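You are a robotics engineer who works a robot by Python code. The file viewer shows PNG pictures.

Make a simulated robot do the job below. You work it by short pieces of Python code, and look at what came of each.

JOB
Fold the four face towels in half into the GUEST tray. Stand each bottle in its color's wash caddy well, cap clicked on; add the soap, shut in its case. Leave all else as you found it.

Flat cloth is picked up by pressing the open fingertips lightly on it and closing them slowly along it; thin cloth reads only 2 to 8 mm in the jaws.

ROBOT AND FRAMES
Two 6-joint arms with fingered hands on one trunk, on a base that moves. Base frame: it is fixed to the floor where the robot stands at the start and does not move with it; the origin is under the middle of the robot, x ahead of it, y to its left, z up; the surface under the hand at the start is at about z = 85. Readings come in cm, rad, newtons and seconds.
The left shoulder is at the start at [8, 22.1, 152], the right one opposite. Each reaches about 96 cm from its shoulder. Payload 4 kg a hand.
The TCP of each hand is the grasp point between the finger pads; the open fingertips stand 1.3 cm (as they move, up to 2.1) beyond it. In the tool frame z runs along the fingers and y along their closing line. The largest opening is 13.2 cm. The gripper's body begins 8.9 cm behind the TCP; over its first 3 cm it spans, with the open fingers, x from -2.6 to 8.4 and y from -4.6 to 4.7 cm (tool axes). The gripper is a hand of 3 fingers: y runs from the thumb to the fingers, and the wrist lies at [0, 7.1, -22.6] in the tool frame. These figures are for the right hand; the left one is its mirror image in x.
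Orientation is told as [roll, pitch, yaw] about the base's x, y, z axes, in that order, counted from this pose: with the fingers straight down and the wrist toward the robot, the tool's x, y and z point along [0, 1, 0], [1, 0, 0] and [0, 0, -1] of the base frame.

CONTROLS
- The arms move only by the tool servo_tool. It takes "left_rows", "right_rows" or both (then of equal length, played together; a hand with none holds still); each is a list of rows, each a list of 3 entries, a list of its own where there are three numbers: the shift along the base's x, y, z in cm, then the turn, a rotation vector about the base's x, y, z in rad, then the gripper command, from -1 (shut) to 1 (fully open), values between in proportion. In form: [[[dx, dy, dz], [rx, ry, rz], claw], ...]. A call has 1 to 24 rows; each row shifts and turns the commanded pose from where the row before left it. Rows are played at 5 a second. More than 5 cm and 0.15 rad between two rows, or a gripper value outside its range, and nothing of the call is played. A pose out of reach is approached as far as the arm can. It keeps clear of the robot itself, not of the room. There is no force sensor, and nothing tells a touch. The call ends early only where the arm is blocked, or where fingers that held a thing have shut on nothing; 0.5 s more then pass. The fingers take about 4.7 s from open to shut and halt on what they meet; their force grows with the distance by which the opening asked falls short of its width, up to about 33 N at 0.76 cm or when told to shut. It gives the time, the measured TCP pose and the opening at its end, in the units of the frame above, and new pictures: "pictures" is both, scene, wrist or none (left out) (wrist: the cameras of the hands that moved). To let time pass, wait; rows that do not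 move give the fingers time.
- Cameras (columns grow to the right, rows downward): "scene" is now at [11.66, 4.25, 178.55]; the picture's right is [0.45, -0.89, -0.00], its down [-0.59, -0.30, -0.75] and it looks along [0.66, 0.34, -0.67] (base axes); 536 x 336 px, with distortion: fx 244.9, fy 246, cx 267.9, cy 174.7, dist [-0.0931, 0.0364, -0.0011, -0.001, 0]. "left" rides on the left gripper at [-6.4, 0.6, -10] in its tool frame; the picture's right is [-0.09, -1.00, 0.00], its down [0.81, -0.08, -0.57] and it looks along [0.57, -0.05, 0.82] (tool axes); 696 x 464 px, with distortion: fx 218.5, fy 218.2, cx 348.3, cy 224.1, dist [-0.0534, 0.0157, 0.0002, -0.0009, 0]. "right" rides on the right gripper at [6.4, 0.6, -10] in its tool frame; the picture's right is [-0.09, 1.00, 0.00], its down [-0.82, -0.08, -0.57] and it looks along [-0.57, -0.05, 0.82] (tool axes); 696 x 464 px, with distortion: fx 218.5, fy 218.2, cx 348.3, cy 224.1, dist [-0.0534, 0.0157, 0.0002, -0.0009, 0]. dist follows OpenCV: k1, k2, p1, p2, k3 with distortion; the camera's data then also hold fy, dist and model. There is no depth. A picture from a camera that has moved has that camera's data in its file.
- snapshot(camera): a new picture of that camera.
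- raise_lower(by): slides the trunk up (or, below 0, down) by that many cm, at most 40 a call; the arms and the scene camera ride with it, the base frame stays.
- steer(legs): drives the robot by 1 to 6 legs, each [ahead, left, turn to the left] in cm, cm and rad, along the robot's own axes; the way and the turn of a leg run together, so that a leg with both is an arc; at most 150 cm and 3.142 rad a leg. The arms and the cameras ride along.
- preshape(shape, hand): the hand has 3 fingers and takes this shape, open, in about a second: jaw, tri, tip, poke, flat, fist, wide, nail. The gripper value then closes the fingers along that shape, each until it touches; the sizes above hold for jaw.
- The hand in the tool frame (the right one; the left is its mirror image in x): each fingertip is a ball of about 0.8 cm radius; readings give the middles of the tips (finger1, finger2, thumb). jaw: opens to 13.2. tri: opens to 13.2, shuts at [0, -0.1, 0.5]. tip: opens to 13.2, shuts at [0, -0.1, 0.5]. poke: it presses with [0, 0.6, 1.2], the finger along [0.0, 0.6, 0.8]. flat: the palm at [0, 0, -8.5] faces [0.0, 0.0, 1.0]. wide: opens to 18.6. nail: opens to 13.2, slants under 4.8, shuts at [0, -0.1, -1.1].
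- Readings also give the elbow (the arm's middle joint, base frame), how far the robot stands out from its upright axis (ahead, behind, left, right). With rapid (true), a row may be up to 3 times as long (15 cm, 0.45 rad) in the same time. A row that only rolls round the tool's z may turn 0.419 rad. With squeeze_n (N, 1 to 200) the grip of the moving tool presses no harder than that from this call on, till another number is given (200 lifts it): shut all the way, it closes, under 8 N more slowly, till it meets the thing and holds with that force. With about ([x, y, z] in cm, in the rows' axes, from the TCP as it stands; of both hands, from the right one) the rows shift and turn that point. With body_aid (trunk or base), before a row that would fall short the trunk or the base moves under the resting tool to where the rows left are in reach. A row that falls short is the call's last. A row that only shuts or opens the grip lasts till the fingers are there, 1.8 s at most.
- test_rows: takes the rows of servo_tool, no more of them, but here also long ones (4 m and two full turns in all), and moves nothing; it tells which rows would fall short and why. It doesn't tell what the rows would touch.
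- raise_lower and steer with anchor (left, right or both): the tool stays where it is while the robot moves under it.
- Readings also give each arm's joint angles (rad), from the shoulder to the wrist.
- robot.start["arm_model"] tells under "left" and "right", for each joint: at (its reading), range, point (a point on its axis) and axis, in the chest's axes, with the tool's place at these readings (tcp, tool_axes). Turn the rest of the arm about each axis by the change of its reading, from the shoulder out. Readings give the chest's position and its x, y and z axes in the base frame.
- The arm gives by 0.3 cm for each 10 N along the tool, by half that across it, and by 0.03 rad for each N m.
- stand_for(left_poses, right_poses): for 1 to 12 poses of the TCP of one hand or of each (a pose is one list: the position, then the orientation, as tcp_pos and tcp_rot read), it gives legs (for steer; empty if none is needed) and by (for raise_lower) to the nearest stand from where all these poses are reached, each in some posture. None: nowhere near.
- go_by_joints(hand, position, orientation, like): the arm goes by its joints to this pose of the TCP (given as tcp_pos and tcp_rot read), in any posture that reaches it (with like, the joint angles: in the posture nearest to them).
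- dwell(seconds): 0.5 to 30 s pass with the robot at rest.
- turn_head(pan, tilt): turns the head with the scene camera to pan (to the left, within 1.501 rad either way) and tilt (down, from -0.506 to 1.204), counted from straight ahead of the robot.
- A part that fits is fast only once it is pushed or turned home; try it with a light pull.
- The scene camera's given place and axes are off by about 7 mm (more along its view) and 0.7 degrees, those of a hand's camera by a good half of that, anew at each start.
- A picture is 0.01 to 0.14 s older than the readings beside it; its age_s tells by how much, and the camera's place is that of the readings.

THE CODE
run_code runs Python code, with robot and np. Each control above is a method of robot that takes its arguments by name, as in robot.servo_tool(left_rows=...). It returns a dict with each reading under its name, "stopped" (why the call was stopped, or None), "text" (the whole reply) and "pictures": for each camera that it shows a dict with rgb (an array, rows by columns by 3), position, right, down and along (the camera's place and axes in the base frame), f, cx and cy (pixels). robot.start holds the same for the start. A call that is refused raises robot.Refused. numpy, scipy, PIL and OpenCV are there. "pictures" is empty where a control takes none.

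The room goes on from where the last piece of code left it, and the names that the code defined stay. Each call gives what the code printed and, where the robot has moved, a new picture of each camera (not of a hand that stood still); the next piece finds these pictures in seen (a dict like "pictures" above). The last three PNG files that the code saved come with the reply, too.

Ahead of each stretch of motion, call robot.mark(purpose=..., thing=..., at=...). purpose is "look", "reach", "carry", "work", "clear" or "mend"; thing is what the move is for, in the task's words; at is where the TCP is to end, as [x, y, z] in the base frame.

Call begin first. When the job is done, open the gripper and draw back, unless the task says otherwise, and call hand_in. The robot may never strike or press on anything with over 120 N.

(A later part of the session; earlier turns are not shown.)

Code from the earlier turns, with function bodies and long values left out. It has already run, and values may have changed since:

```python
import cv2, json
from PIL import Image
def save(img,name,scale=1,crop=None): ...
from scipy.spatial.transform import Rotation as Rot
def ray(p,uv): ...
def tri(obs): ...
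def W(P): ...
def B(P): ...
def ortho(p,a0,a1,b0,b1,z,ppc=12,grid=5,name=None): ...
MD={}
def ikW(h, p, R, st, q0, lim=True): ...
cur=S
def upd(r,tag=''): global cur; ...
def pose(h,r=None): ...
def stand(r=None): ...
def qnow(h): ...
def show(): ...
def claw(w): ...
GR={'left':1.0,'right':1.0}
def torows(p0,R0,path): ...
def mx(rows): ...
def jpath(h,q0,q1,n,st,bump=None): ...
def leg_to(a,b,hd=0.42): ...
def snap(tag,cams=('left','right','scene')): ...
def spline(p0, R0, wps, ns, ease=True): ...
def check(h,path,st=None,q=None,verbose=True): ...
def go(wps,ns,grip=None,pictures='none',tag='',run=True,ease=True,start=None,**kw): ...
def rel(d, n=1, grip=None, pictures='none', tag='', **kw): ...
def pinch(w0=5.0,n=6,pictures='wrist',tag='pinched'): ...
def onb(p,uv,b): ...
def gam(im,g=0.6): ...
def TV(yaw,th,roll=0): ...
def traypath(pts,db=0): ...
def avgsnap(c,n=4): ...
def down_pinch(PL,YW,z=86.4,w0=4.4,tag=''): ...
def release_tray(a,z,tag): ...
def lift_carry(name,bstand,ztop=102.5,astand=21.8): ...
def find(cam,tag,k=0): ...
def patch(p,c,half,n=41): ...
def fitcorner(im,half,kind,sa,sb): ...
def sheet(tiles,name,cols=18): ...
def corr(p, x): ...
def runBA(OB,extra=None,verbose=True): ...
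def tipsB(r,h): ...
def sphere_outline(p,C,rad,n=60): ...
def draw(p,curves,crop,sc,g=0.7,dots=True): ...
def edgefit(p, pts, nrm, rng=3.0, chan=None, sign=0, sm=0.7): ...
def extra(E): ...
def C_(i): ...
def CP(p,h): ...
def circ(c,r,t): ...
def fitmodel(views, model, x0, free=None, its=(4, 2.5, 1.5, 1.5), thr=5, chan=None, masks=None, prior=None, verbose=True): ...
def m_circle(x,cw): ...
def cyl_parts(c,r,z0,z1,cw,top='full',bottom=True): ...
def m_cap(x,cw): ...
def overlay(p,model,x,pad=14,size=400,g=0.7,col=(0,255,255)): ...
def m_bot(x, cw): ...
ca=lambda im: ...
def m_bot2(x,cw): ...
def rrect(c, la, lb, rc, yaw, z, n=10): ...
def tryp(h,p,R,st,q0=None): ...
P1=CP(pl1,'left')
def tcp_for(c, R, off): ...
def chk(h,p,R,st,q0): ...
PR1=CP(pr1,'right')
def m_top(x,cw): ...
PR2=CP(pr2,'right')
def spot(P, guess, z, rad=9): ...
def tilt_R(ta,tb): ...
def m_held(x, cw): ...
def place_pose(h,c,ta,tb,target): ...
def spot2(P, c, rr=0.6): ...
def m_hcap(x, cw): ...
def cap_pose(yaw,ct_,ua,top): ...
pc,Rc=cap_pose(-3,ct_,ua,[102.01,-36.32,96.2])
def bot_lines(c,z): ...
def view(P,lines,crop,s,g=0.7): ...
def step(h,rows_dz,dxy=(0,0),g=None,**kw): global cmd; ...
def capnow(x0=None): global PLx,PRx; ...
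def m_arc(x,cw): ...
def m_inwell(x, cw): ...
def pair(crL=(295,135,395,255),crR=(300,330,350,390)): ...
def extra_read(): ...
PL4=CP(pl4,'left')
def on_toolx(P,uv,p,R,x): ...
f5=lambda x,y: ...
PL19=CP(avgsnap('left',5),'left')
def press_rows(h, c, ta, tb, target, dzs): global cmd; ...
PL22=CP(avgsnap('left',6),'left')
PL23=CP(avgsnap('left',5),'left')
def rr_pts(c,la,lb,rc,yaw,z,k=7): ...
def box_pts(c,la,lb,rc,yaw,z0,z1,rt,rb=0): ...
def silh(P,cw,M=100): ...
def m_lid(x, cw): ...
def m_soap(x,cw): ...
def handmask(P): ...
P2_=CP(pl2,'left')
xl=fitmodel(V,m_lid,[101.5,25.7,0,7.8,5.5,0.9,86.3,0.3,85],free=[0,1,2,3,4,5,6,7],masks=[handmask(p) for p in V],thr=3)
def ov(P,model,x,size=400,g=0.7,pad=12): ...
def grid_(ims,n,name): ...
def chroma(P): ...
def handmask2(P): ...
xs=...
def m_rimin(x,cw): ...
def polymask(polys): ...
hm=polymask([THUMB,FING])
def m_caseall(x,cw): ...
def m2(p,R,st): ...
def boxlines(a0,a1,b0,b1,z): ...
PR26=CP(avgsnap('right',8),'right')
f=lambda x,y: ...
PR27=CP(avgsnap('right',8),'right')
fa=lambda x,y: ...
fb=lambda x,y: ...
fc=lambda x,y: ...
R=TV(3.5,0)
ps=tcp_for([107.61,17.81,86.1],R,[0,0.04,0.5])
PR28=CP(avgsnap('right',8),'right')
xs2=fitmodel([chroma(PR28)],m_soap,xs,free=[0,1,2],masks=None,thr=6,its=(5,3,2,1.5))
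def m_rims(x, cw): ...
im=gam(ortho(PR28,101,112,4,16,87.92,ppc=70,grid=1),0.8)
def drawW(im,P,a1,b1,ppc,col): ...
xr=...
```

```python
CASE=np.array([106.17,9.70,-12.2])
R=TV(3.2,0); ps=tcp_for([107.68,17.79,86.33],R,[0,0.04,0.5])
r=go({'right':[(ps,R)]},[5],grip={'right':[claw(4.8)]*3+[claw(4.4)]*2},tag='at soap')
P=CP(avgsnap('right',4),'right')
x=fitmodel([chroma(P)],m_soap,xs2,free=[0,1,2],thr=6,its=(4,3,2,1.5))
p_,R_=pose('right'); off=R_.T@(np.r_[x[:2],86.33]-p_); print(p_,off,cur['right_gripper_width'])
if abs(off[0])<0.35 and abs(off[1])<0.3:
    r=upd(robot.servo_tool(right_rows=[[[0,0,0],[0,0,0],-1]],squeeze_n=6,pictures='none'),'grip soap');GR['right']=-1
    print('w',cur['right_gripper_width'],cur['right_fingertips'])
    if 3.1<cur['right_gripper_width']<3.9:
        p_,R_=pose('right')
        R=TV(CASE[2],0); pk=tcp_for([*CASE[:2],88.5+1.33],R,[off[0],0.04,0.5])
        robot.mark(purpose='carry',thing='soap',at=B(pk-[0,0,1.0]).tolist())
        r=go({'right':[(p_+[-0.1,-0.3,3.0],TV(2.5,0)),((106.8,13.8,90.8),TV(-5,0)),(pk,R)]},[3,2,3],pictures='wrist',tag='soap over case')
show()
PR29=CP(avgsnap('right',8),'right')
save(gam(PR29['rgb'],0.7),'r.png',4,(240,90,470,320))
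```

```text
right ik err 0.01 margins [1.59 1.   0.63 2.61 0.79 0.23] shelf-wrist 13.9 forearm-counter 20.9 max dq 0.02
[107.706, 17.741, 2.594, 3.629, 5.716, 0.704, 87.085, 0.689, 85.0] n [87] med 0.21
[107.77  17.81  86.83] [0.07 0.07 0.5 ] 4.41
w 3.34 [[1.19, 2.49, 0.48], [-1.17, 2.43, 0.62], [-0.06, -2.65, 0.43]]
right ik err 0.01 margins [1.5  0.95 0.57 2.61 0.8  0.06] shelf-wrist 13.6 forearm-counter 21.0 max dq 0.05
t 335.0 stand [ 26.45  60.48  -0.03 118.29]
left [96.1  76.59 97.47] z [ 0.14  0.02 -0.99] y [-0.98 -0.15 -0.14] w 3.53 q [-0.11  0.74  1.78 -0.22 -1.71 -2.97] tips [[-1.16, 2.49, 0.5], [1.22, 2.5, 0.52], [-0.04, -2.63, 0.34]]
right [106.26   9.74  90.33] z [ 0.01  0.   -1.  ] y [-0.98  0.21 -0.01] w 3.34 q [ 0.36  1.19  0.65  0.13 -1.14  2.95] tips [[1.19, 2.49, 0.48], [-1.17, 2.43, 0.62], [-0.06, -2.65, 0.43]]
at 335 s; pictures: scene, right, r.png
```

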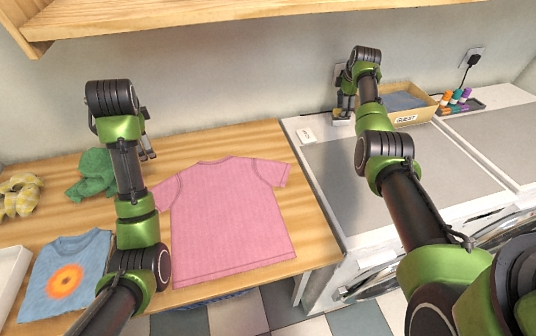

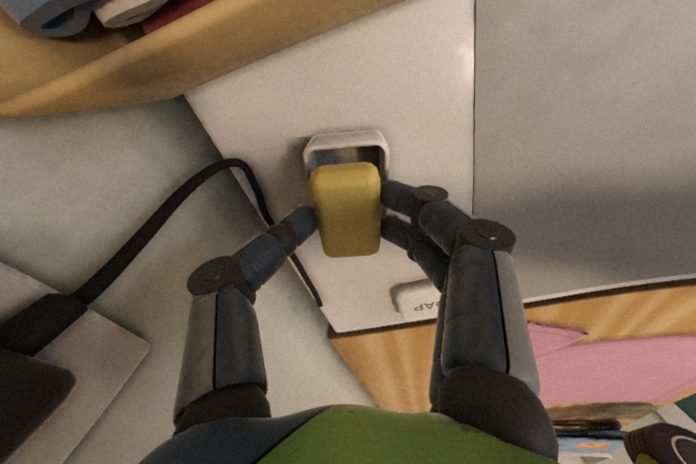

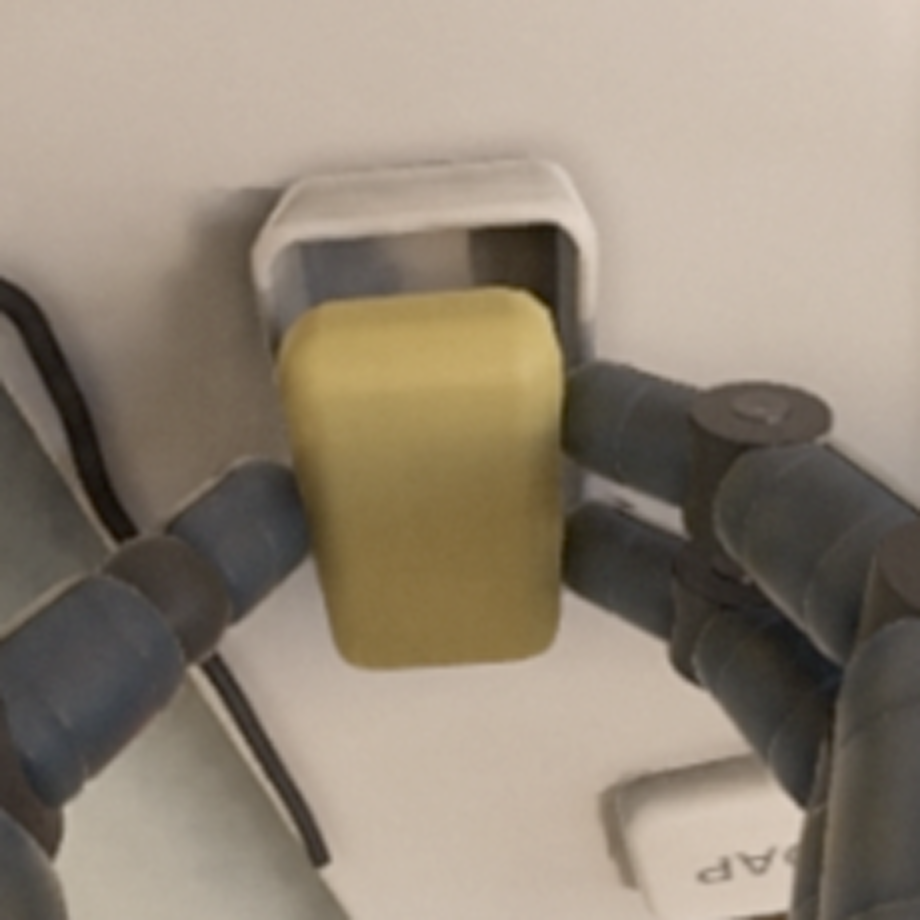

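```python
def m_soapz(x,cw): return [silh(box_pts(x[:2],3.629,5.716,0.704,x[2],x[3],x[3]+2.085,0.689,0.689),cw)]
THUMBR=[(322,205),(300,198),(200,250),(170,280),(165,464),(275,464),(262,290),(322,230)]
FINGR=[(378,180),(400,172),(455,182),(525,225),(560,464),(425,464),(420,280),(376,240)]
hmr=polymask([THUMBR,FINGR])
xh=fitmodel([chroma(PR29)],m_soapz,[106.2,9.7,-12.2,88.5],free=[0,1,2],masks=[hmr],thr=6,its=(4,3,2,1.5))
xr2=fitmodel([PR29,PR28],m_rims,xr,free=[0,1,2,3,4,7],masks=[lambda U:U[:,1]<162,None],thr=4,its=(2,1.5,1,1))
grid_([ov(PR29,m_soapz,xh,600),ov(PR29,m_rims,xr2,600,g=0.9)],2,'o.png')
# cord: for heights z, intersect dark-line rays of two pictures
def cordpts(P,pts): return np.array(pts,float)
cR=np.array([(80,298),(110,272),(140,240),(170,205),(200,177),(225,164),(240,164),(252,178)],float)
cL=np.array([(436,385),(425,355),(412,322),(403,298),(400,284),(410,275),(425,271)],float)  # PL19
dense=lambda c:np.vstack([c[i]+np.linspace(0,1,20)[:,None]*(c[i+1]-c[i]) for i in range(len(c)-1)])
oL=W(PL19['position']);vL=W(ray(PL19,dense(cL)));oR=W(PR29['position'])
for uv in cR:
    v=W(ray(PR29,uv)[0]);n=np.cross(vL,v);d=np.abs((oL-oR)@n.T)/np.linalg.norm(n,axis=1);i=d.argmin()
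    A=np.c_[v,-vL[i]];s=np.linalg.lstsq(A,oL-oR,rcond=None)[0];print(uv,(oR+s[0]*v).round(1),round(d[i],2))
```

```text
[106.28, 9.676, -12.282, 88.5] n [54] med 0.29
[106.157, 9.681, -12.476, 4.512, 6.689, 0.492, 87.935, 0.238] n [46, 70] med 0.18
[ 80. 298.] [115.2   6.4  96. ] 1.25
[110. 272.] [114.8   6.3  95. ] 0.18
[140. 240.] [114.7   6.   93.3] 0.01
[170. 205.] [114.9   5.7  90.7] 0.0
[200. 177.] [114.7   5.4  87.8] 0.03
[225. 164.] [115.7   5.9  83.4] 0.0
[240. 164.] [112.8   5.8  86.2] 0.04
[252. 178.] [113.    7.1  85.5] 0.0
at 335 s; pictures: o.png
```

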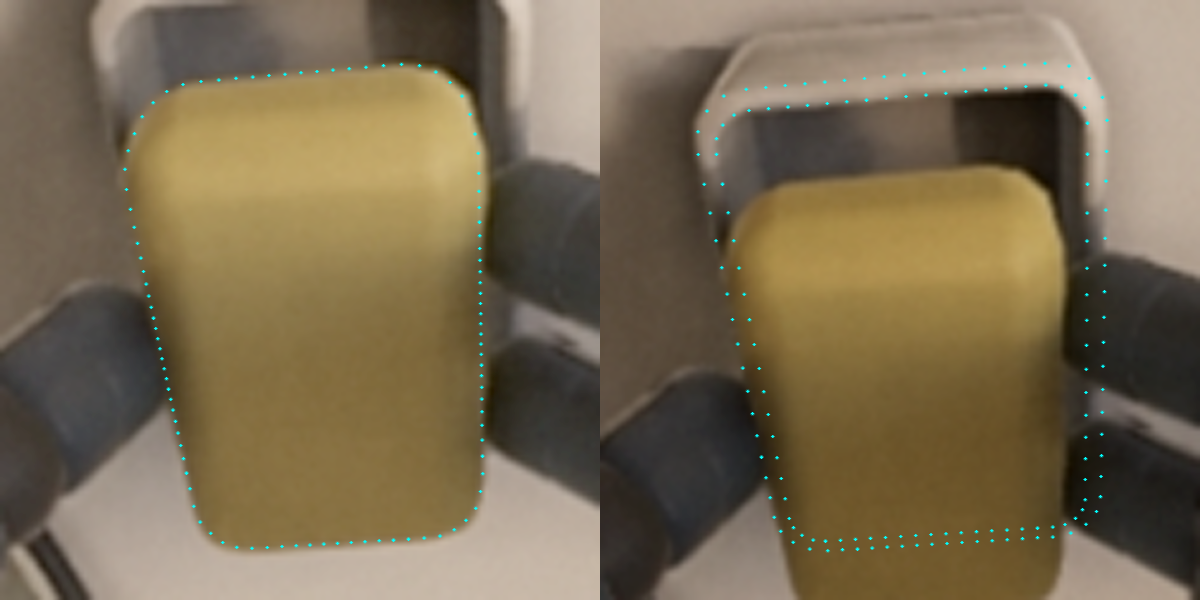

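```python
CASE=np.array([106.16,9.68,-12.4])
cmd=pose('right')[0][2]
step('right',[-0.35,-0.4,-0.25],dxy=(-0.12,0))
r=upd(robot.servo_tool(right_rows=[[[0,0,0],[0,0,0],claw(4.3)]],pictures='none'),'release soap');GR['right']=claw(4.3)
show()
PR30=CP(avgsnap('right',8),'right')
save(gam(PR30['rgb'],0.7),'r.png',4,(240,90,470,320))
```

```text
cmd 89.33 tcp [106.15   9.71  89.52] lag 0.19 z [ 0.01  0.   -1.  ] w 3.34 [[1.19, 2.49, 0.48], [-1.19, 2.41, 0.46], [-0.06, -2.65, 0.43]]
t 336.9 stand [ 26.45  60.48  -0.03 118.29]
left [96.11 76.59 97.46] z [ 0.14  0.02 -0.99] y [-0.98 -0.15 -0.14] w 3.53 q [-0.11  0.75  1.78 -0.22 -1.71 -2.97] tips [[-1.16, 2.49, 0.5], [1.22, 2.5, 0.52], [-0.04, -2.63, 0.34]]
right [106.17   9.74  89.33] z [ 0.01  0.   -1.  ] y [-0.98  0.21 -0.01] w 4.22 q [ 0.36  1.18  0.65  0.13 -1.13  2.95] tips [[1.26, 2.9, 0.55], [-1.19, 3.01, 0.57], [0.01, -3.05, 0.39]]
at 337 s; pictures: scene, right, r.png
```

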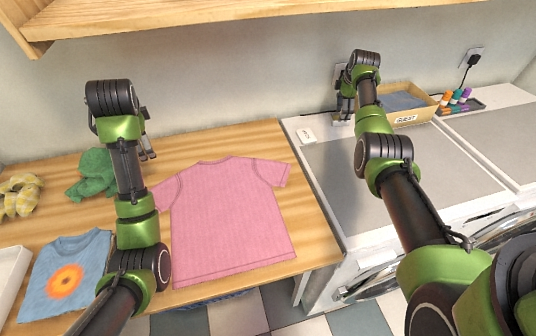

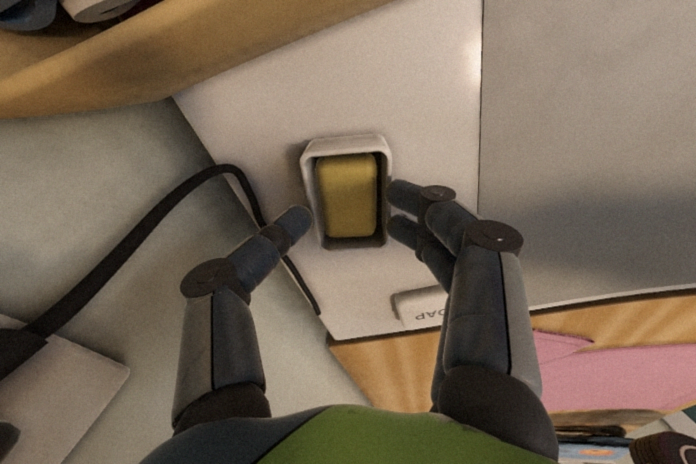

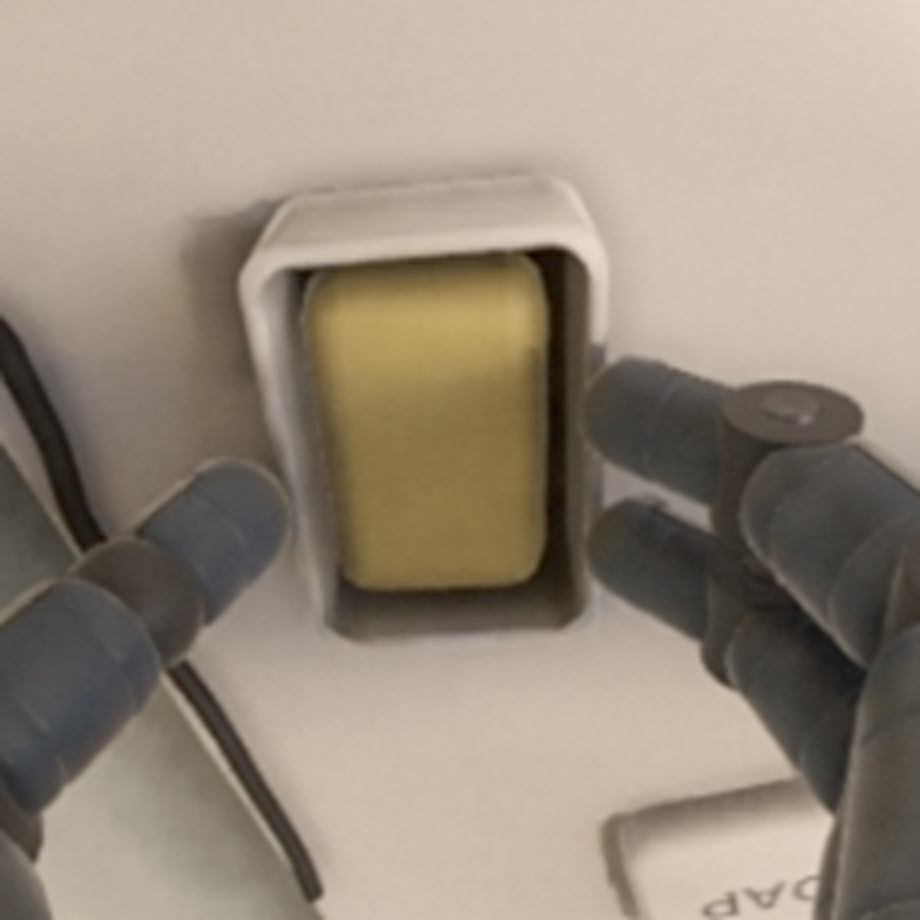

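```python
hmr2=polymask([[(314,205),(295,198),(200,250),(170,280),(165,464),(275,464),(262,290),(316,230)],[(384,180),(400,172),(455,182),(525,225),(560,464),(425,464),(420,280),(383,240)]])
def m_caseo(x,cw): return [silh(box_pts(x[:2],x[3],x[4],x[5],x[2],85,x[6],0.05,x[7]),cw)]
xo_=fitmodel([PR30,PR29,PR28,PL19,P1],m_caseo,[106.16,9.68,-12.4,5.0,7.15,0.72,87.95,0.1],free=[0,1,2,3,4,5,6,7],masks=[hmr2,lambda U:U[:,1]<162,None,hm,hm],thr=3,its=(2,1.5,1,1))
xo1=fitmodel([PR30],m_caseo,xo_,free=[0,1,2],masks=[hmr2],thr=3,its=(2,1.5,1,1))
xsi=fitmodel([chroma(PR30)],m_soapz,[106.2,9.7,-12.2,85.3],free=[0,1,2,3],masks=[lambda U:U[:,1]>158],thr=6,its=(3,2,1.5))
grid_([ov(PR30,m_caseo,xo1,600,g=0.9),ov(PR30,m_soapz,xsi,600)],2,'o.png')
p_,R_=pose('right')
R=TV(90.4,0); pl_=tcp_for([101.42,25.52,85.9],R,[0,0.04,0.5]); print(pl_)
robot.mark(purpose='reach',thing='soap case lid',at=B(pl_).tolist())
r=go({'right':[(p_+[-0.4,0.6,1.8],TV(-6,0)),((103.3,17.5,92.0),TV(38,0)),(pl_+[0,0,4.0],R)]},[2,6,8],grip={'right':[claw(4.3)]*2+[claw(7.0)]*14},pictures='both',tag='over lid')
show()
PR31=CP(avgsnap('right',8),'right')
save(gam(PR31['rgb'],0.8),'r.png',3,(200,60,500,320))
```

```text
[106.158, 9.686, -12.381, 5.003, 7.175, 0.648, 87.873, 0.23] n [20, 30, 67, 44, 36] med 0.14
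[106.057, 9.707, -11.98, 5.003, 7.175, 0.648, 87.873, 0.23] n [49] med 0.19
[106.335, 9.92, -14.238, 85.033] n [80] med 0.11
[101.42  25.56  86.4 ]
right ik err 0.00 margins [1.49 0.97 0.6  2.13 0.04 0.1 ] shelf-wrist 12.4 forearm-counter 20.4 max dq 0.11
too fast right (np.float64(1.52), np.float64(0.152))
not run, ok = False
t 336.9 stand [ 26.45  60.48  -0.03 118.29]
left [96.11 76.59 97.46] z [ 0.14  0.02 -0.99] y [-0.98 -0.15 -0.14] w 3.53 q [-0.11  0.75  1.78 -0.22 -1.71 -2.97] tips [[-1.16, 2.49, 0.5], [1.22, 2.5, 0.52], [-0.04, -2.63, 0.34]]
right [106.17   9.74  89.33] z [ 0.01  0.   -1.  ] y [-0.98  0.21 -0.01] w 4.22 q [ 0.36  1.18  0.65  0.13 -1.13  2.95] tips [[1.26, 2.9, 0.55], [-1.19, 3.01, 0.57], [0.01, -3.05, 0.39]]
at 337 s; pictures: o.png, r.png
```

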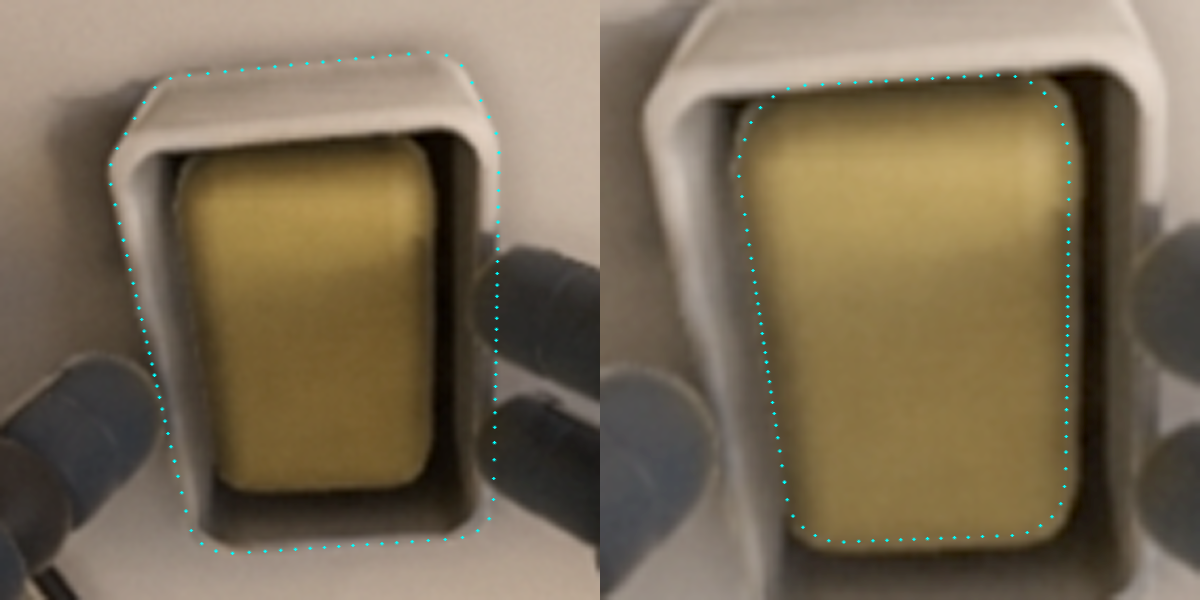

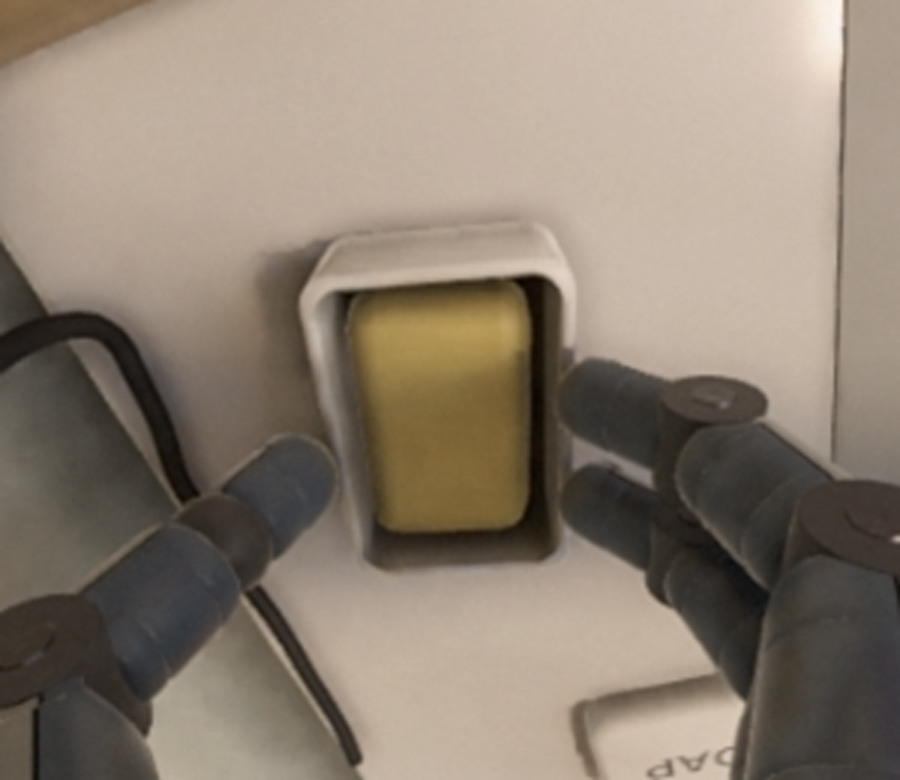

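```python
CASE=np.array([106.06,9.71,-12.0]); print(MD['right']['rng'])
st=stand(); q=qnow('right')
for p,yw in (((103.3,17.5,92),38),((102,22,91),65),((101.42,25.56,90.4),90.4),((101.42,25.56,89.5),90.4),((101.42,25.56,88.4),90.4),((101.42,25.56,86.4),90.4)):
    q,e,pts=ikW('right',np.array(p)+[0,0,0.55],TV(yw,0),st,q); print(p,yw,q,round(e,2),pts[4].round(1))
p_,R_=pose('right')
rows=go({'right':[(p_+[-0.4,0.6,1.8],TV(-6,0)),((103.3,17.5,91.3),TV(38,0)),(pl_+[0,0,3.0],R)]},[2,7,8],grip={'right':[claw(4.3)]*2+[claw(7.0)]*15},run=False)
print(robot.test_rows(right_rows=rows['right']+[[[0,0,-3.0],[0,0,0],claw(7)]])['text'][:900])
```

```text
[[-1.87  1.87]
 [-1.15  2.16]
 [ 0.03  2.57]
 [-2.86  2.86]
 [-2.01  2.01]
 [-3.    3.  ]]
(103.3, 17.5, 92) 38 [ 0.35  1.12  0.85  0.59 -1.57  2.22] 0.0 [ 97.7  13.1 115.1]
(102, 22, 91) 65 [ 0.31  1.12  0.81  0.71 -1.79  1.88] 0.0 [ 99.   15.6 114.1]
(101.42, 25.56, 90.4) 90.4 [ 0.26  1.19  0.65  0.73 -1.97  1.53] 0.0 [101.5  18.5 113.5]
(101.42, 25.56, 89.5) 90.4 [ 0.26  1.18  0.64  0.72 -1.95  1.51] 0.01 [101.5  18.5 112.6]
(101.42, 25.56, 88.4) 90.4 [ 0.26  1.17  0.63  0.72 -1.94  1.5 ] 0.0 [101.5  18.5 111.5]
(101.42, 25.56, 86.4) 90.4 [ 0.26  1.16  0.6   0.71 -1.9   1.47] 0.0 [101.5  18.5 109.5]
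right ik err 0.01 margins [1.49 0.97 0.6  2.13 0.05 0.1 ] shelf-wrist 13.1 forearm-counter 20.1 max dq 0.11
too fast right (np.float64(1.41), np.float64(0.152))
not run, ok = False
every row is in reach
right fingertips at the last pose, as now bent (base frame): [[84.2, 62.9, 85.8], [82.0, 61.8, 85.9], [80.6, 67.8, 86.0]]
at 337 s; pictures: scene
```

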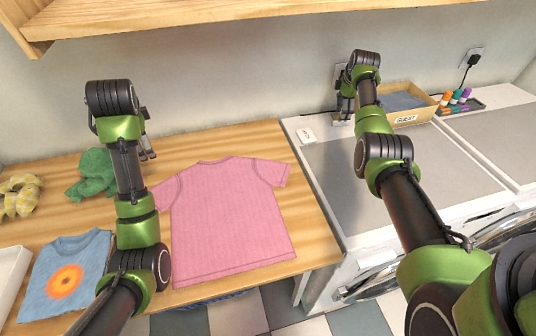

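```python
r=go({'right':[(p_+[-0.4,0.6,1.8],TV(-5,0)),((103.3,17.5,91.3),TV(42,0)),(pl_+[0,0,3.0],R)]},[2,7,9],grip={'right':[claw(4.3)]*2+[claw(6.9)]*16},pictures='both',tag='over lid')
show()
PR31=CP(avgsnap('right',8),'right')
xl2=fitmodel([PR31],m_lid,xl,free=[0,1,2],masks=[handmask(PR31)],thr=3,its=(3,2,1.5))
grid_([ov(PR31,m_lid,xl2,700,g=0.9)],1,'o.png')
```

```text
right ik err 0.00 margins [1.49 0.97 0.6  2.13 0.05 0.1 ] shelf-wrist 13.1 forearm-counter 20.7 max dq 0.10
t 341.1 stand [ 26.45  60.48  -0.03 118.29]
left [96.1  76.62 97.46] z [ 0.14  0.02 -0.99] y [-0.98 -0.15 -0.14] w 3.53 q [-0.11  0.74  1.78 -0.22 -1.71 -2.97] tips [[-1.16, 2.49, 0.5], [1.22, 2.5, 0.52], [-0.04, -2.63, 0.34]]
right [101.36  25.56  89.4 ] z [ 0. -0. -1.] y [ 0.01 -1.    0.  ] w 6.85 q [ 0.26  1.16  0.69  0.73 -1.96  1.53] tips [[1.13, 4.22, 0.67], [-1.14, 4.12, 0.48], [-0.03, -4.46, 0.44]]
[101.194, 25.621, 0.95, 7.925, 5.744, 0.981, 86.518, 0.665, 85.0] n [73] med 0.30
at 341 s; pictures: scene, right, o.png
```

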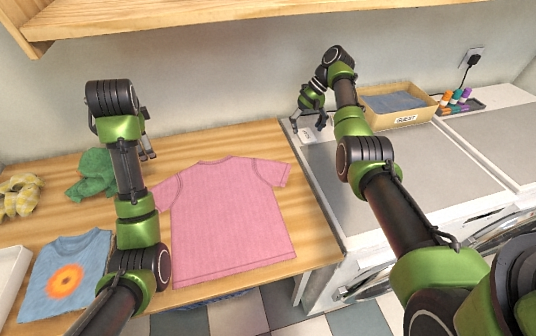

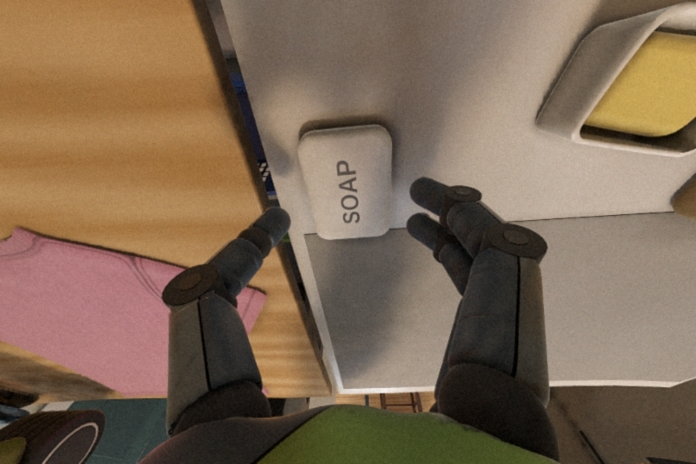

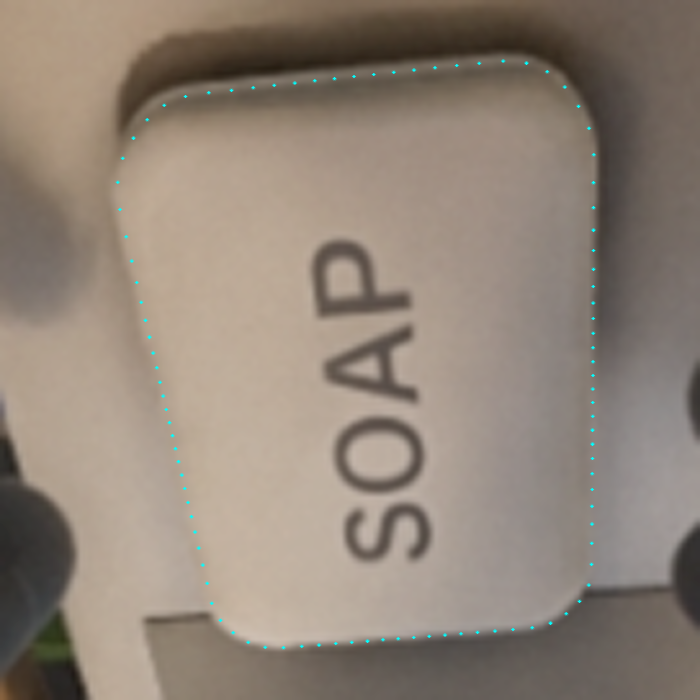

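```python
V=[PR31,PR27,P1,P2_,PL4,PL22,PL23]
M=[polymask([]),None,hm,hm,hm,hm,hm]
xl3=fitmodel(V,m_lid,[101.38,25.58,0.6,8.05,5.8,1.0,86.5,0.65,85],free=[0,1,2,3,4,5,6,7],masks=M,thr=3,its=(1.5,1.2,1,1))
for P_,m_ in zip(V,M): fitmodel([P_],m_lid,xl3,free=[0,1,2],masks=[m_],thr=3,its=(1.5,1,1))
ims=[gam(ortho(P_,96.4,106.4,21.5,29.5,z,ppc=50,grid=1),0.8) for P_,z in ((PR31,86.5),(PR27,86.5),(PL22,86.5),(PL4,86.5),(PR31,85),(PR27,85),(PL22,85),(PL4,85))]
grid_(ims,4,'o.png')
```

```text
[101.395, 25.554, 0.529, 7.954, 5.72, 0.952, 86.571, 0.747, 85.0] n [35, 68, 45, 57, 96, 96, 75] med 0.20
[101.277, 25.613, 0.319, 7.954, 5.72, 0.952, 86.571, 0.747, 85.0] n [81] med 0.24
[101.386, 25.578, 0.263, 7.954, 5.72, 0.952, 86.571, 0.747, 85.0] n [69] med 0.10
[101.473, 25.549, 0.705, 7.954, 5.72, 0.952, 86.571, 0.747, 85.0] n [70] med 0.25
[101.396, 25.554, 0.472, 7.954, 5.72, 0.952, 86.571, 0.747, 85.0] n [57] med 0.20
[101.384, 25.521, 0.328, 7.954, 5.72, 0.952, 86.571, 0.747, 85.0] n [97] med 0.21
[101.403, 25.557, 0.46, 7.954, 5.72, 0.952, 86.571, 0.747, 85.0] n [95] med 0.20
[101.394, 25.552, 0.437, 7.954, 5.72, 0.952, 86.571, 0.747, 85.0] n [76] med 0.15
at 341 s; pictures: o.png
```

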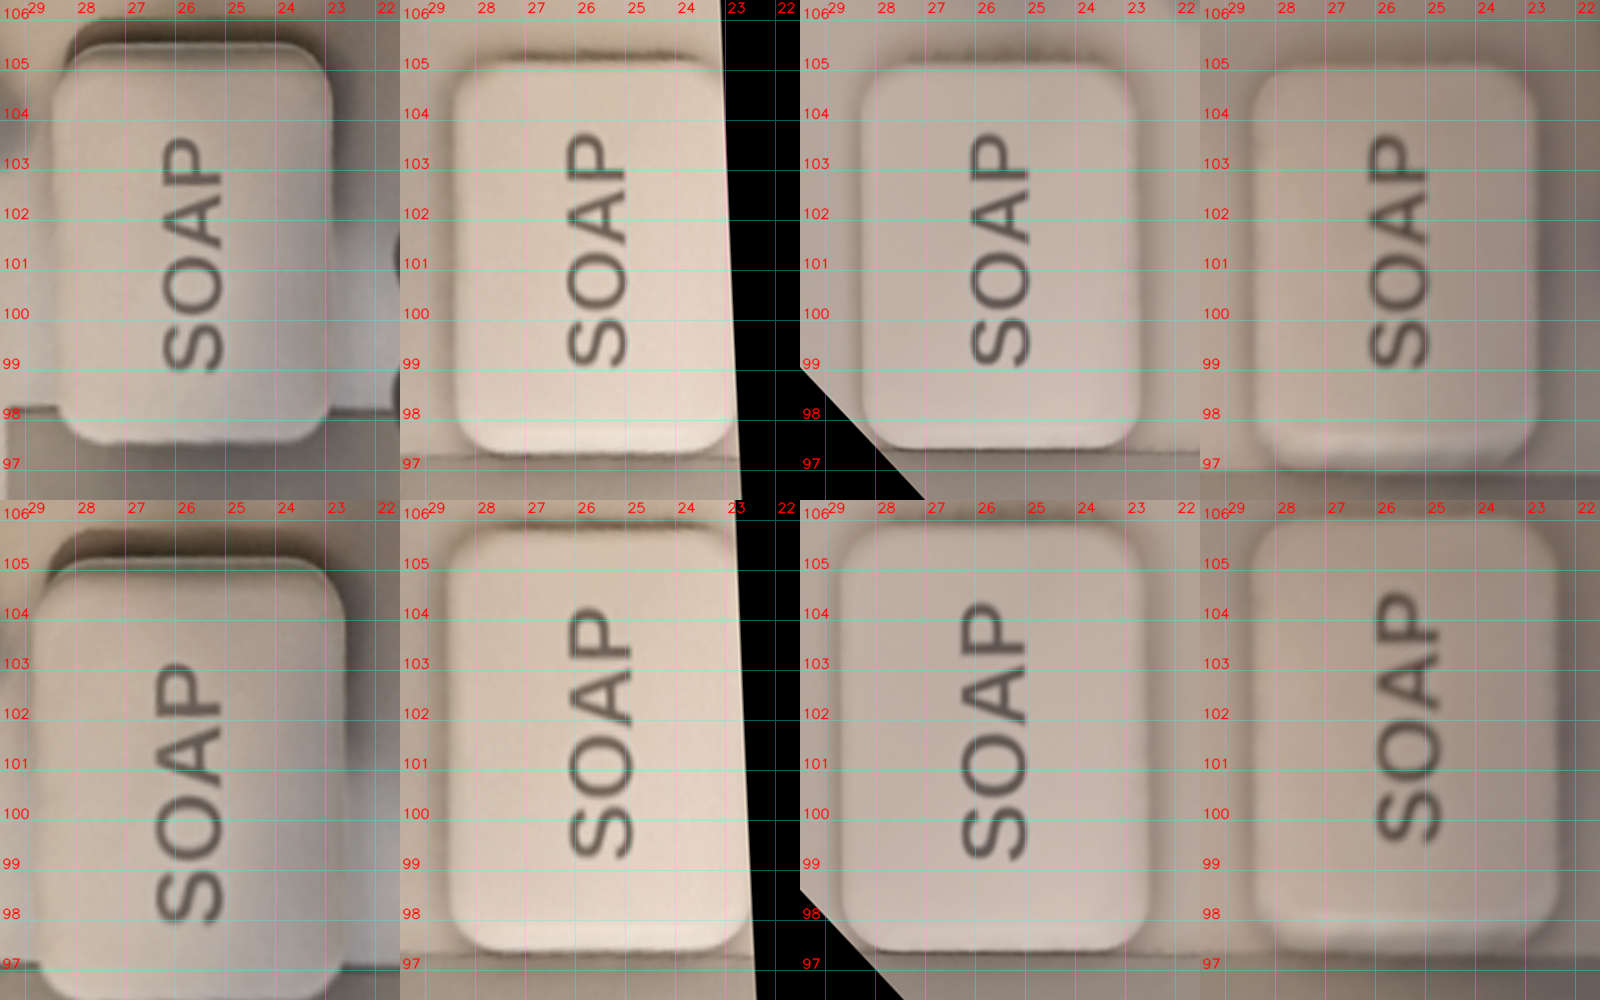

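```python
R=TV(90.4,0); pl_=np.array([101.29,25.63,86.43])
r=go({'right':[(pl_,R)]},[4],tag='at lid'); print(pose('right')[0])
PR32=CP(avgsnap('right',5),'right')
hmr3=polymask([[(296,205),(275,198),(185,255),(155,280),(160,464),(275,464),(240,300),(298,230)],[(404,180),(420,170),(480,182),(550,230),(565,464),(425,464),(445,290),(400,240)]])
x=fitmodel([PR32],m_lid,[101.28,25.61,0.4,*xl3[3:]],free=[0,1,2],masks=[hmr3],thr=3,its=(2,1.5,1))
p_,R_=pose('right'); off=R_.T@(np.r_[x[:2],85]-p_); print(off)
if abs(off[0])<0.3 and abs(off[1])<0.3:
    r=upd(robot.servo_tool(right_rows=[[[0,0,0],[0,0,0],-1]],squeeze_n=10,pictures='none'),'grip lid');GR['right']=-1
show()
PR33=CP(avgsnap('right',6),'right')
save(gam(np.hstack([PR32['rgb'][100:300,240:470],PR33['rgb'][100:300,240:470]]),0.8),'r.png',3.4)
```

```text
right ik err 0.00 margins [1.61 1.   0.59 2.14 0.06 1.49] shelf-wrist 15.4 forearm-counter 21.5 max dq 0.02
[101.31  25.66  86.49]
[101.26, 25.596, 0.075, 7.954, 5.72, 0.952, 86.571, 0.747, 85.0] n [76] med 0.24
[-0.05  0.06  1.49]
t 343.9 stand [ 26.45  60.48  -0.03 118.29]
left [96.09 76.62 97.47] z [ 0.14  0.02 -0.99] y [-0.98 -0.15 -0.14] w 3.53 q [-0.11  0.74  1.78 -0.22 -1.71 -2.97] tips [[-1.16, 2.49, 0.5], [1.22, 2.5, 0.52], [-0.04, -2.63, 0.34]]
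right [101.32  25.66  86.47] z [ 0. -0. -1.] y [ 0.01 -1.    0.  ] w 5.38 q [ 0.26  1.13  0.65  0.71 -1.92  1.49] tips [[1.18, 3.53, 0.45], [-1.17, 3.49, 0.4], [0.02, -3.46, 0.42]]
at 344 s; pictures: scene, right, r.png
```

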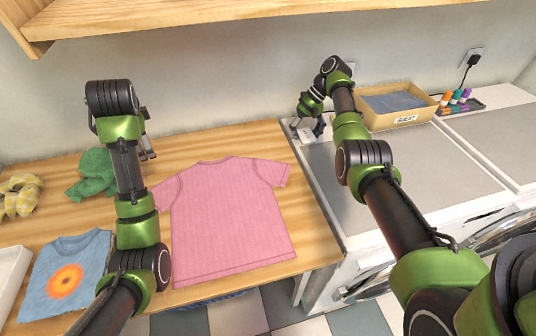

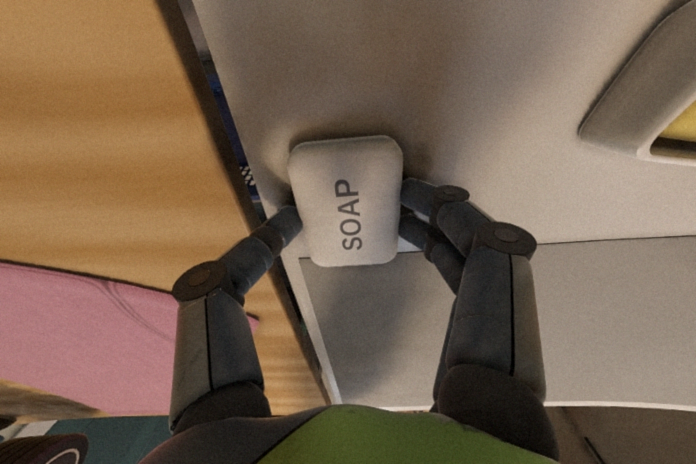

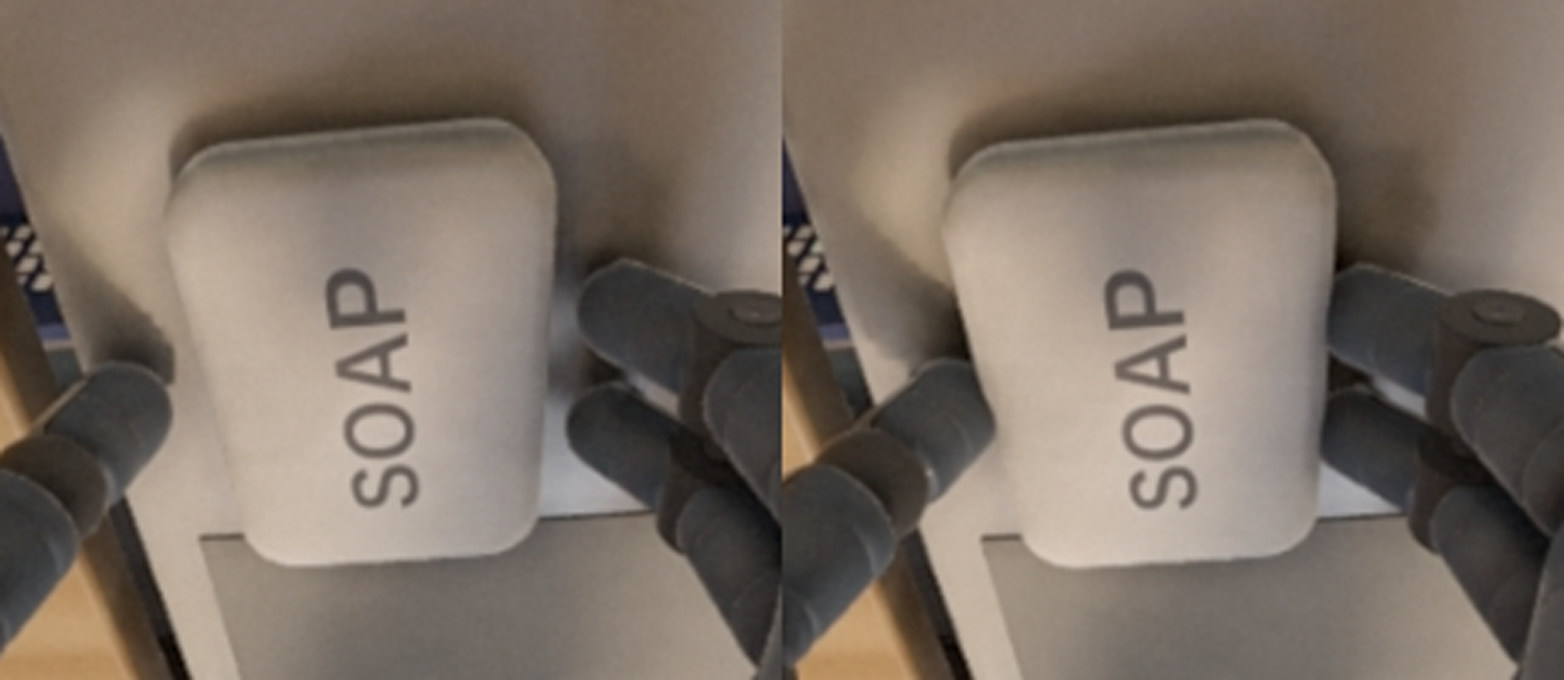

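```python
p_,R_=pose('right')
R=TV(CASE[2],0); pk=tcp_for([*CASE[:2],89.25],R,[-0.05,0.04,1.47]); print(pk)
robot.mark(purpose='carry',thing='soap case lid',at=B(pk-[0,0,2.5]).tolist())
r=go({'right':[(p_+[0,-0.2,2.6],TV(84,0)),((103.3,18.0,91.2),TV(38,0)),(pk,R)]},[3,7,9],pictures='both',tag='lid over case')
show()
PR34=CP(avgsnap('right',8),'right')
save(gam(PR34['rgb'],0.8),'r.png',4,(240,90,470,320))
```

```text
[106.09   9.65  90.72]
right ik err 0.01 margins [1.5  0.95 0.58 2.13 0.09 0.06] shelf-wrist 13.2 forearm-counter 19.8 max dq 0.10
t 348.1 stand [ 26.45  60.48  -0.03 118.29]
left [96.1  76.6  97.46] z [ 0.14  0.02 -0.99] y [-0.98 -0.15 -0.14] w 3.53 q [-0.11  0.74  1.78 -0.22 -1.71 -2.97] tips [[-1.16, 2.49, 0.5], [1.22, 2.5, 0.52], [-0.04, -2.63, 0.34]]
right [106.11   9.65  90.73] z [ 0. -0. -1.] y [-0.98  0.21 -0.  ] w 5.35 q [ 0.37  1.19  0.66  0.13 -1.16  2.95] tips [[1.18, 3.53, 0.45], [-1.17, 3.49, 0.4], [0.02, -3.46, 0.42]]
at 348 s; pictures: scene, right, r.png
```

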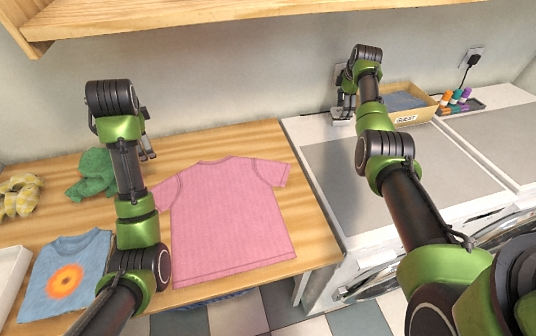

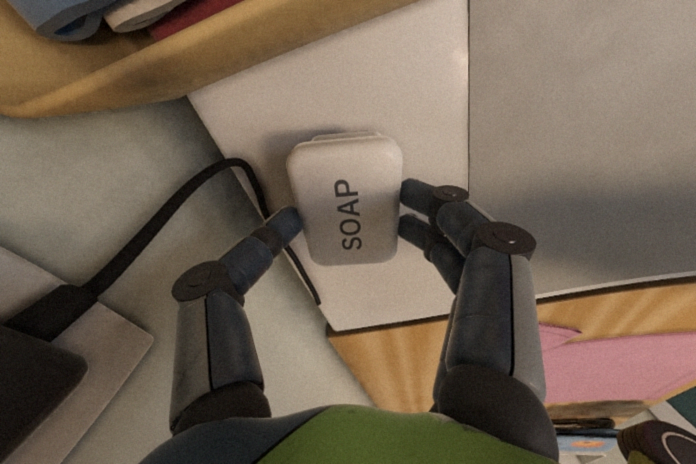

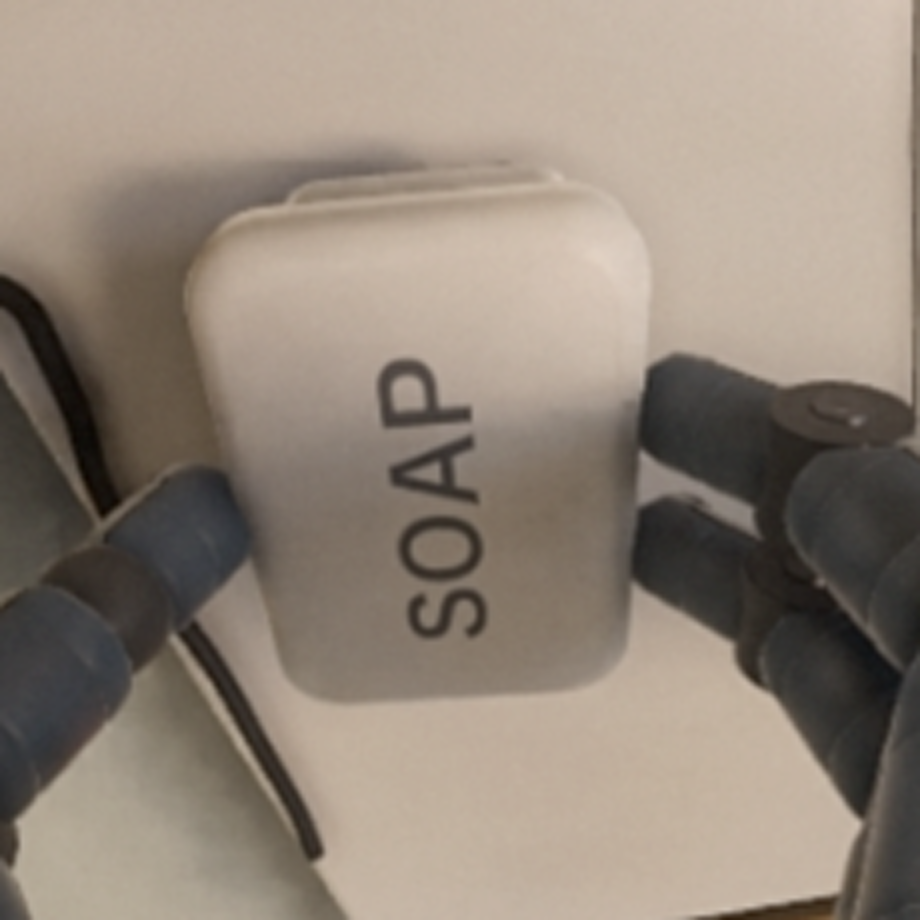

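```python
def m_lidz(x,cw): # a,b,yaw,z0,ta,tb
    Pn=box_pts((0,0),7.954,5.72,0.952,x[2],0,1.571,0.747)@tilt_R(x[4],x[5]).T+[x[0],x[1],x[3]]
    return [silh(Pn,cw)]
p_,R_=pose('right'); c0=p_+R_@[-0.05,0.04,1.47]
xh=fitmodel([PR34],m_lidz,[c0[0],c0[1],78,c0[2],0,0],free=[0,1,2],masks=[hmr3],thr=3,its=(2,1.5,1))
xh2=fitmodel([PR34],m_lidz,xh,free=[0,1,2,3,4,5],masks=[hmr3],thr=3,its=(1.5,1,1))
x0_=fitmodel([PR33],m_lidz,[101.27,25.6,0.3,85,0,0],free=[0,1,2,3,4,5],masks=[hmr3],thr=3,its=(1.5,1,1))
xo2=fitmodel([PR34],m_caseo,xo1,free=[0,1],masks=[lambda U:U[:,1]<139],thr=2,its=(1.5,1,1))
xo3=fitmodel([PR31,PR30],m_caseo,xo1,free=[0,1,2],masks=[None,hmr2],thr=3,its=(2,1.5,1))
a=view(PR34,[(m_lidz(xh,W(PR34['position'])),(0,255,255)),(m_caseo(xo1,W(PR34['position'])),(255,0,255))],(275,120,415,275),6,0.9)
b=cv2.resize(np.abs(PR34['rgb'].astype(int)-PR33['rgb'])[120:275,275:415].clip(0,60).astype(np.uint8)*4,None,fx=6,fy=6)
Image.fromarray(np.hstack([a,b])).save('o.png')
```

```text
[106.062, 9.784, 77.085, 89.26, 0.0, 0.0] n [50] med 0.30
[106.113, 9.821, 76.225, 89.289, -0.158, -0.021] n [55] med 0.19
[101.296, 25.686, -0.3, 85.106, -0.003, -0.009] n [78] med 0.19
[106.081, 9.691, -11.98, 5.003, 7.175, 0.648, 87.873, 0.23] n [17] med 0.14
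[106.061, 9.719, -12.02, 5.003, 7.175, 0.648, 87.873, 0.23] n [22, 46] med 0.24
at 348 s; pictures: o.png
```

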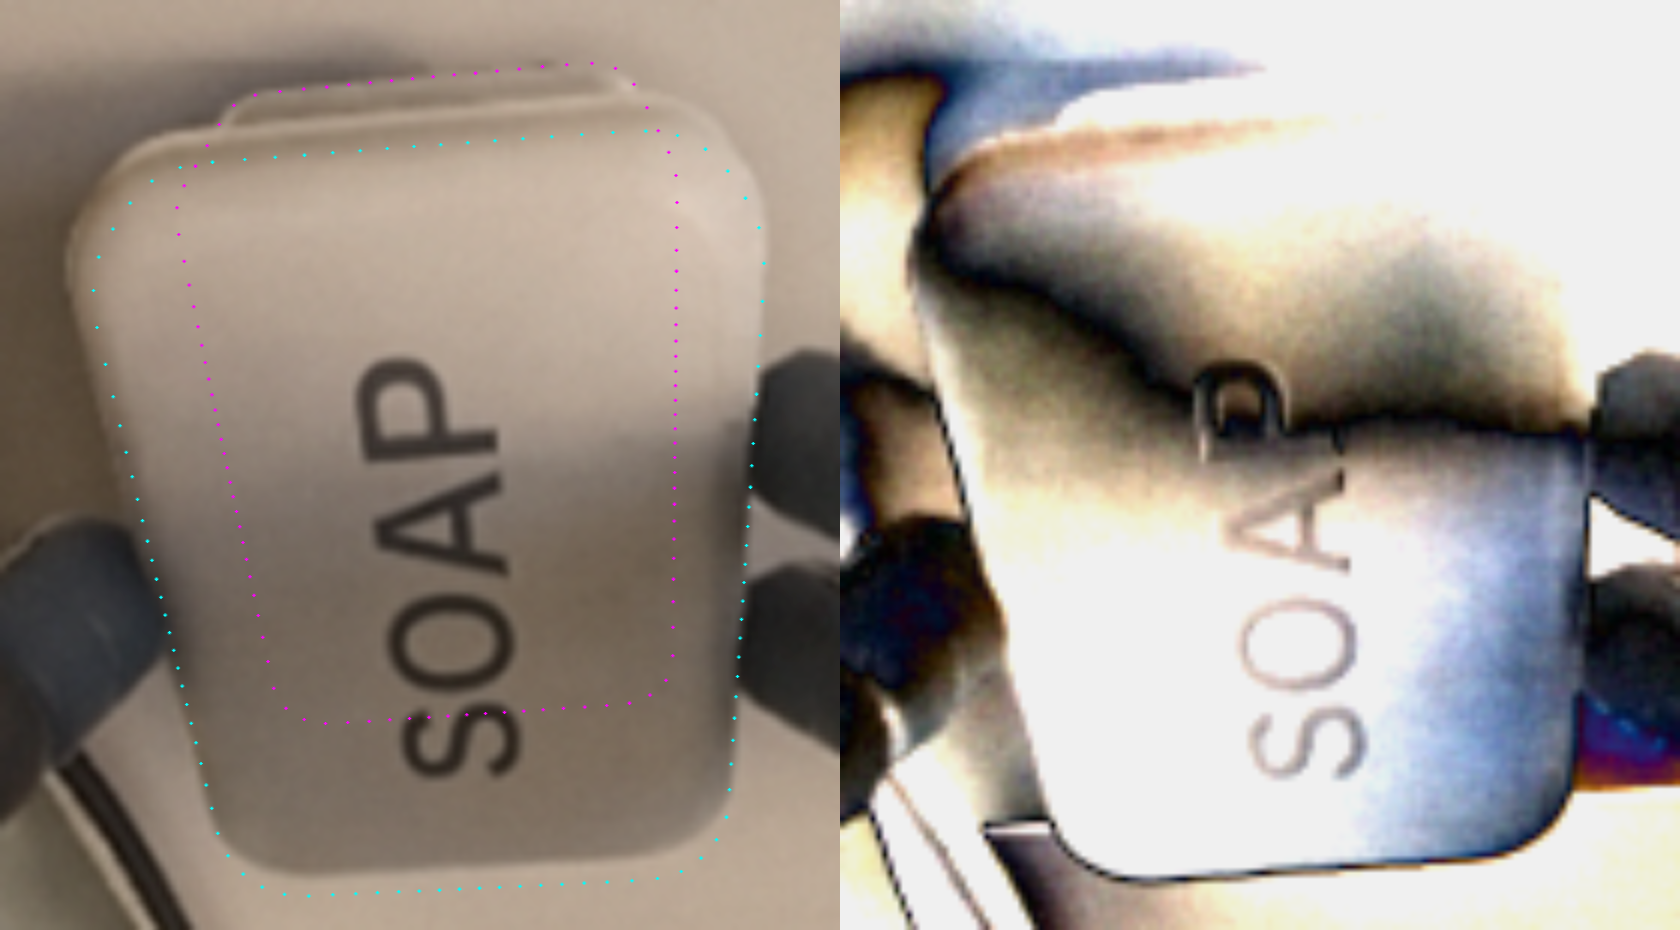

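```python
def camR(P): return W(Rc(P))  # rows in W
def toolpose_from_cam(P,Pref,pref,Rref):
    Rr=np.array([W(v) for v in Rc(Pref)]); Rn=np.array([W(v) for v in Rc(P)]); D=Rn.T@Rr
    return D,W(P['position'])-D@W(Pref['position'])
D,t_=toolpose_from_cam(PR34,PR33,None,None)
x0b=fitmodel([PR33],m_lidz,[101.27,25.6,0.3,85,0,0],free=[0,1,2],masks=[hmr3],thr=3,its=(2,1.5,1))
c=D@np.r_[x0b[:2],85]+t_; print('carried',c,np.degrees(Rot.from_matrix(D).as_rotvec()),c0)
xg=np.array([c[0],c[1],x0b[2]+np.degrees(Rot.from_matrix(D).as_rotvec()[2]),c[2],0,0])
a=view(PR33,[(m_lidz(x0b,W(PR33['position'])),(0,255,255))],(275,120,415,275),6,0.9)
b=view(PR34,[(m_lidz(xg,W(PR34['position'])),(0,255,255))],(275,120,415,275),6,0.9)
Image.fromarray(np.hstack([a,b])).save('o.png')
print(R_.T@(W(PR34['position'])-p_))
```

```text
[101.262, 25.663, -0.214, 85.0, 0.0, 0.0] n [75] med 0.31
carried [105.97   9.5   89.24] [   0.02   -0.35 -102.17] [106.08   9.7   89.26]
[  6.94   0.7  -10.09]
at 348 s; pictures: o.png
```

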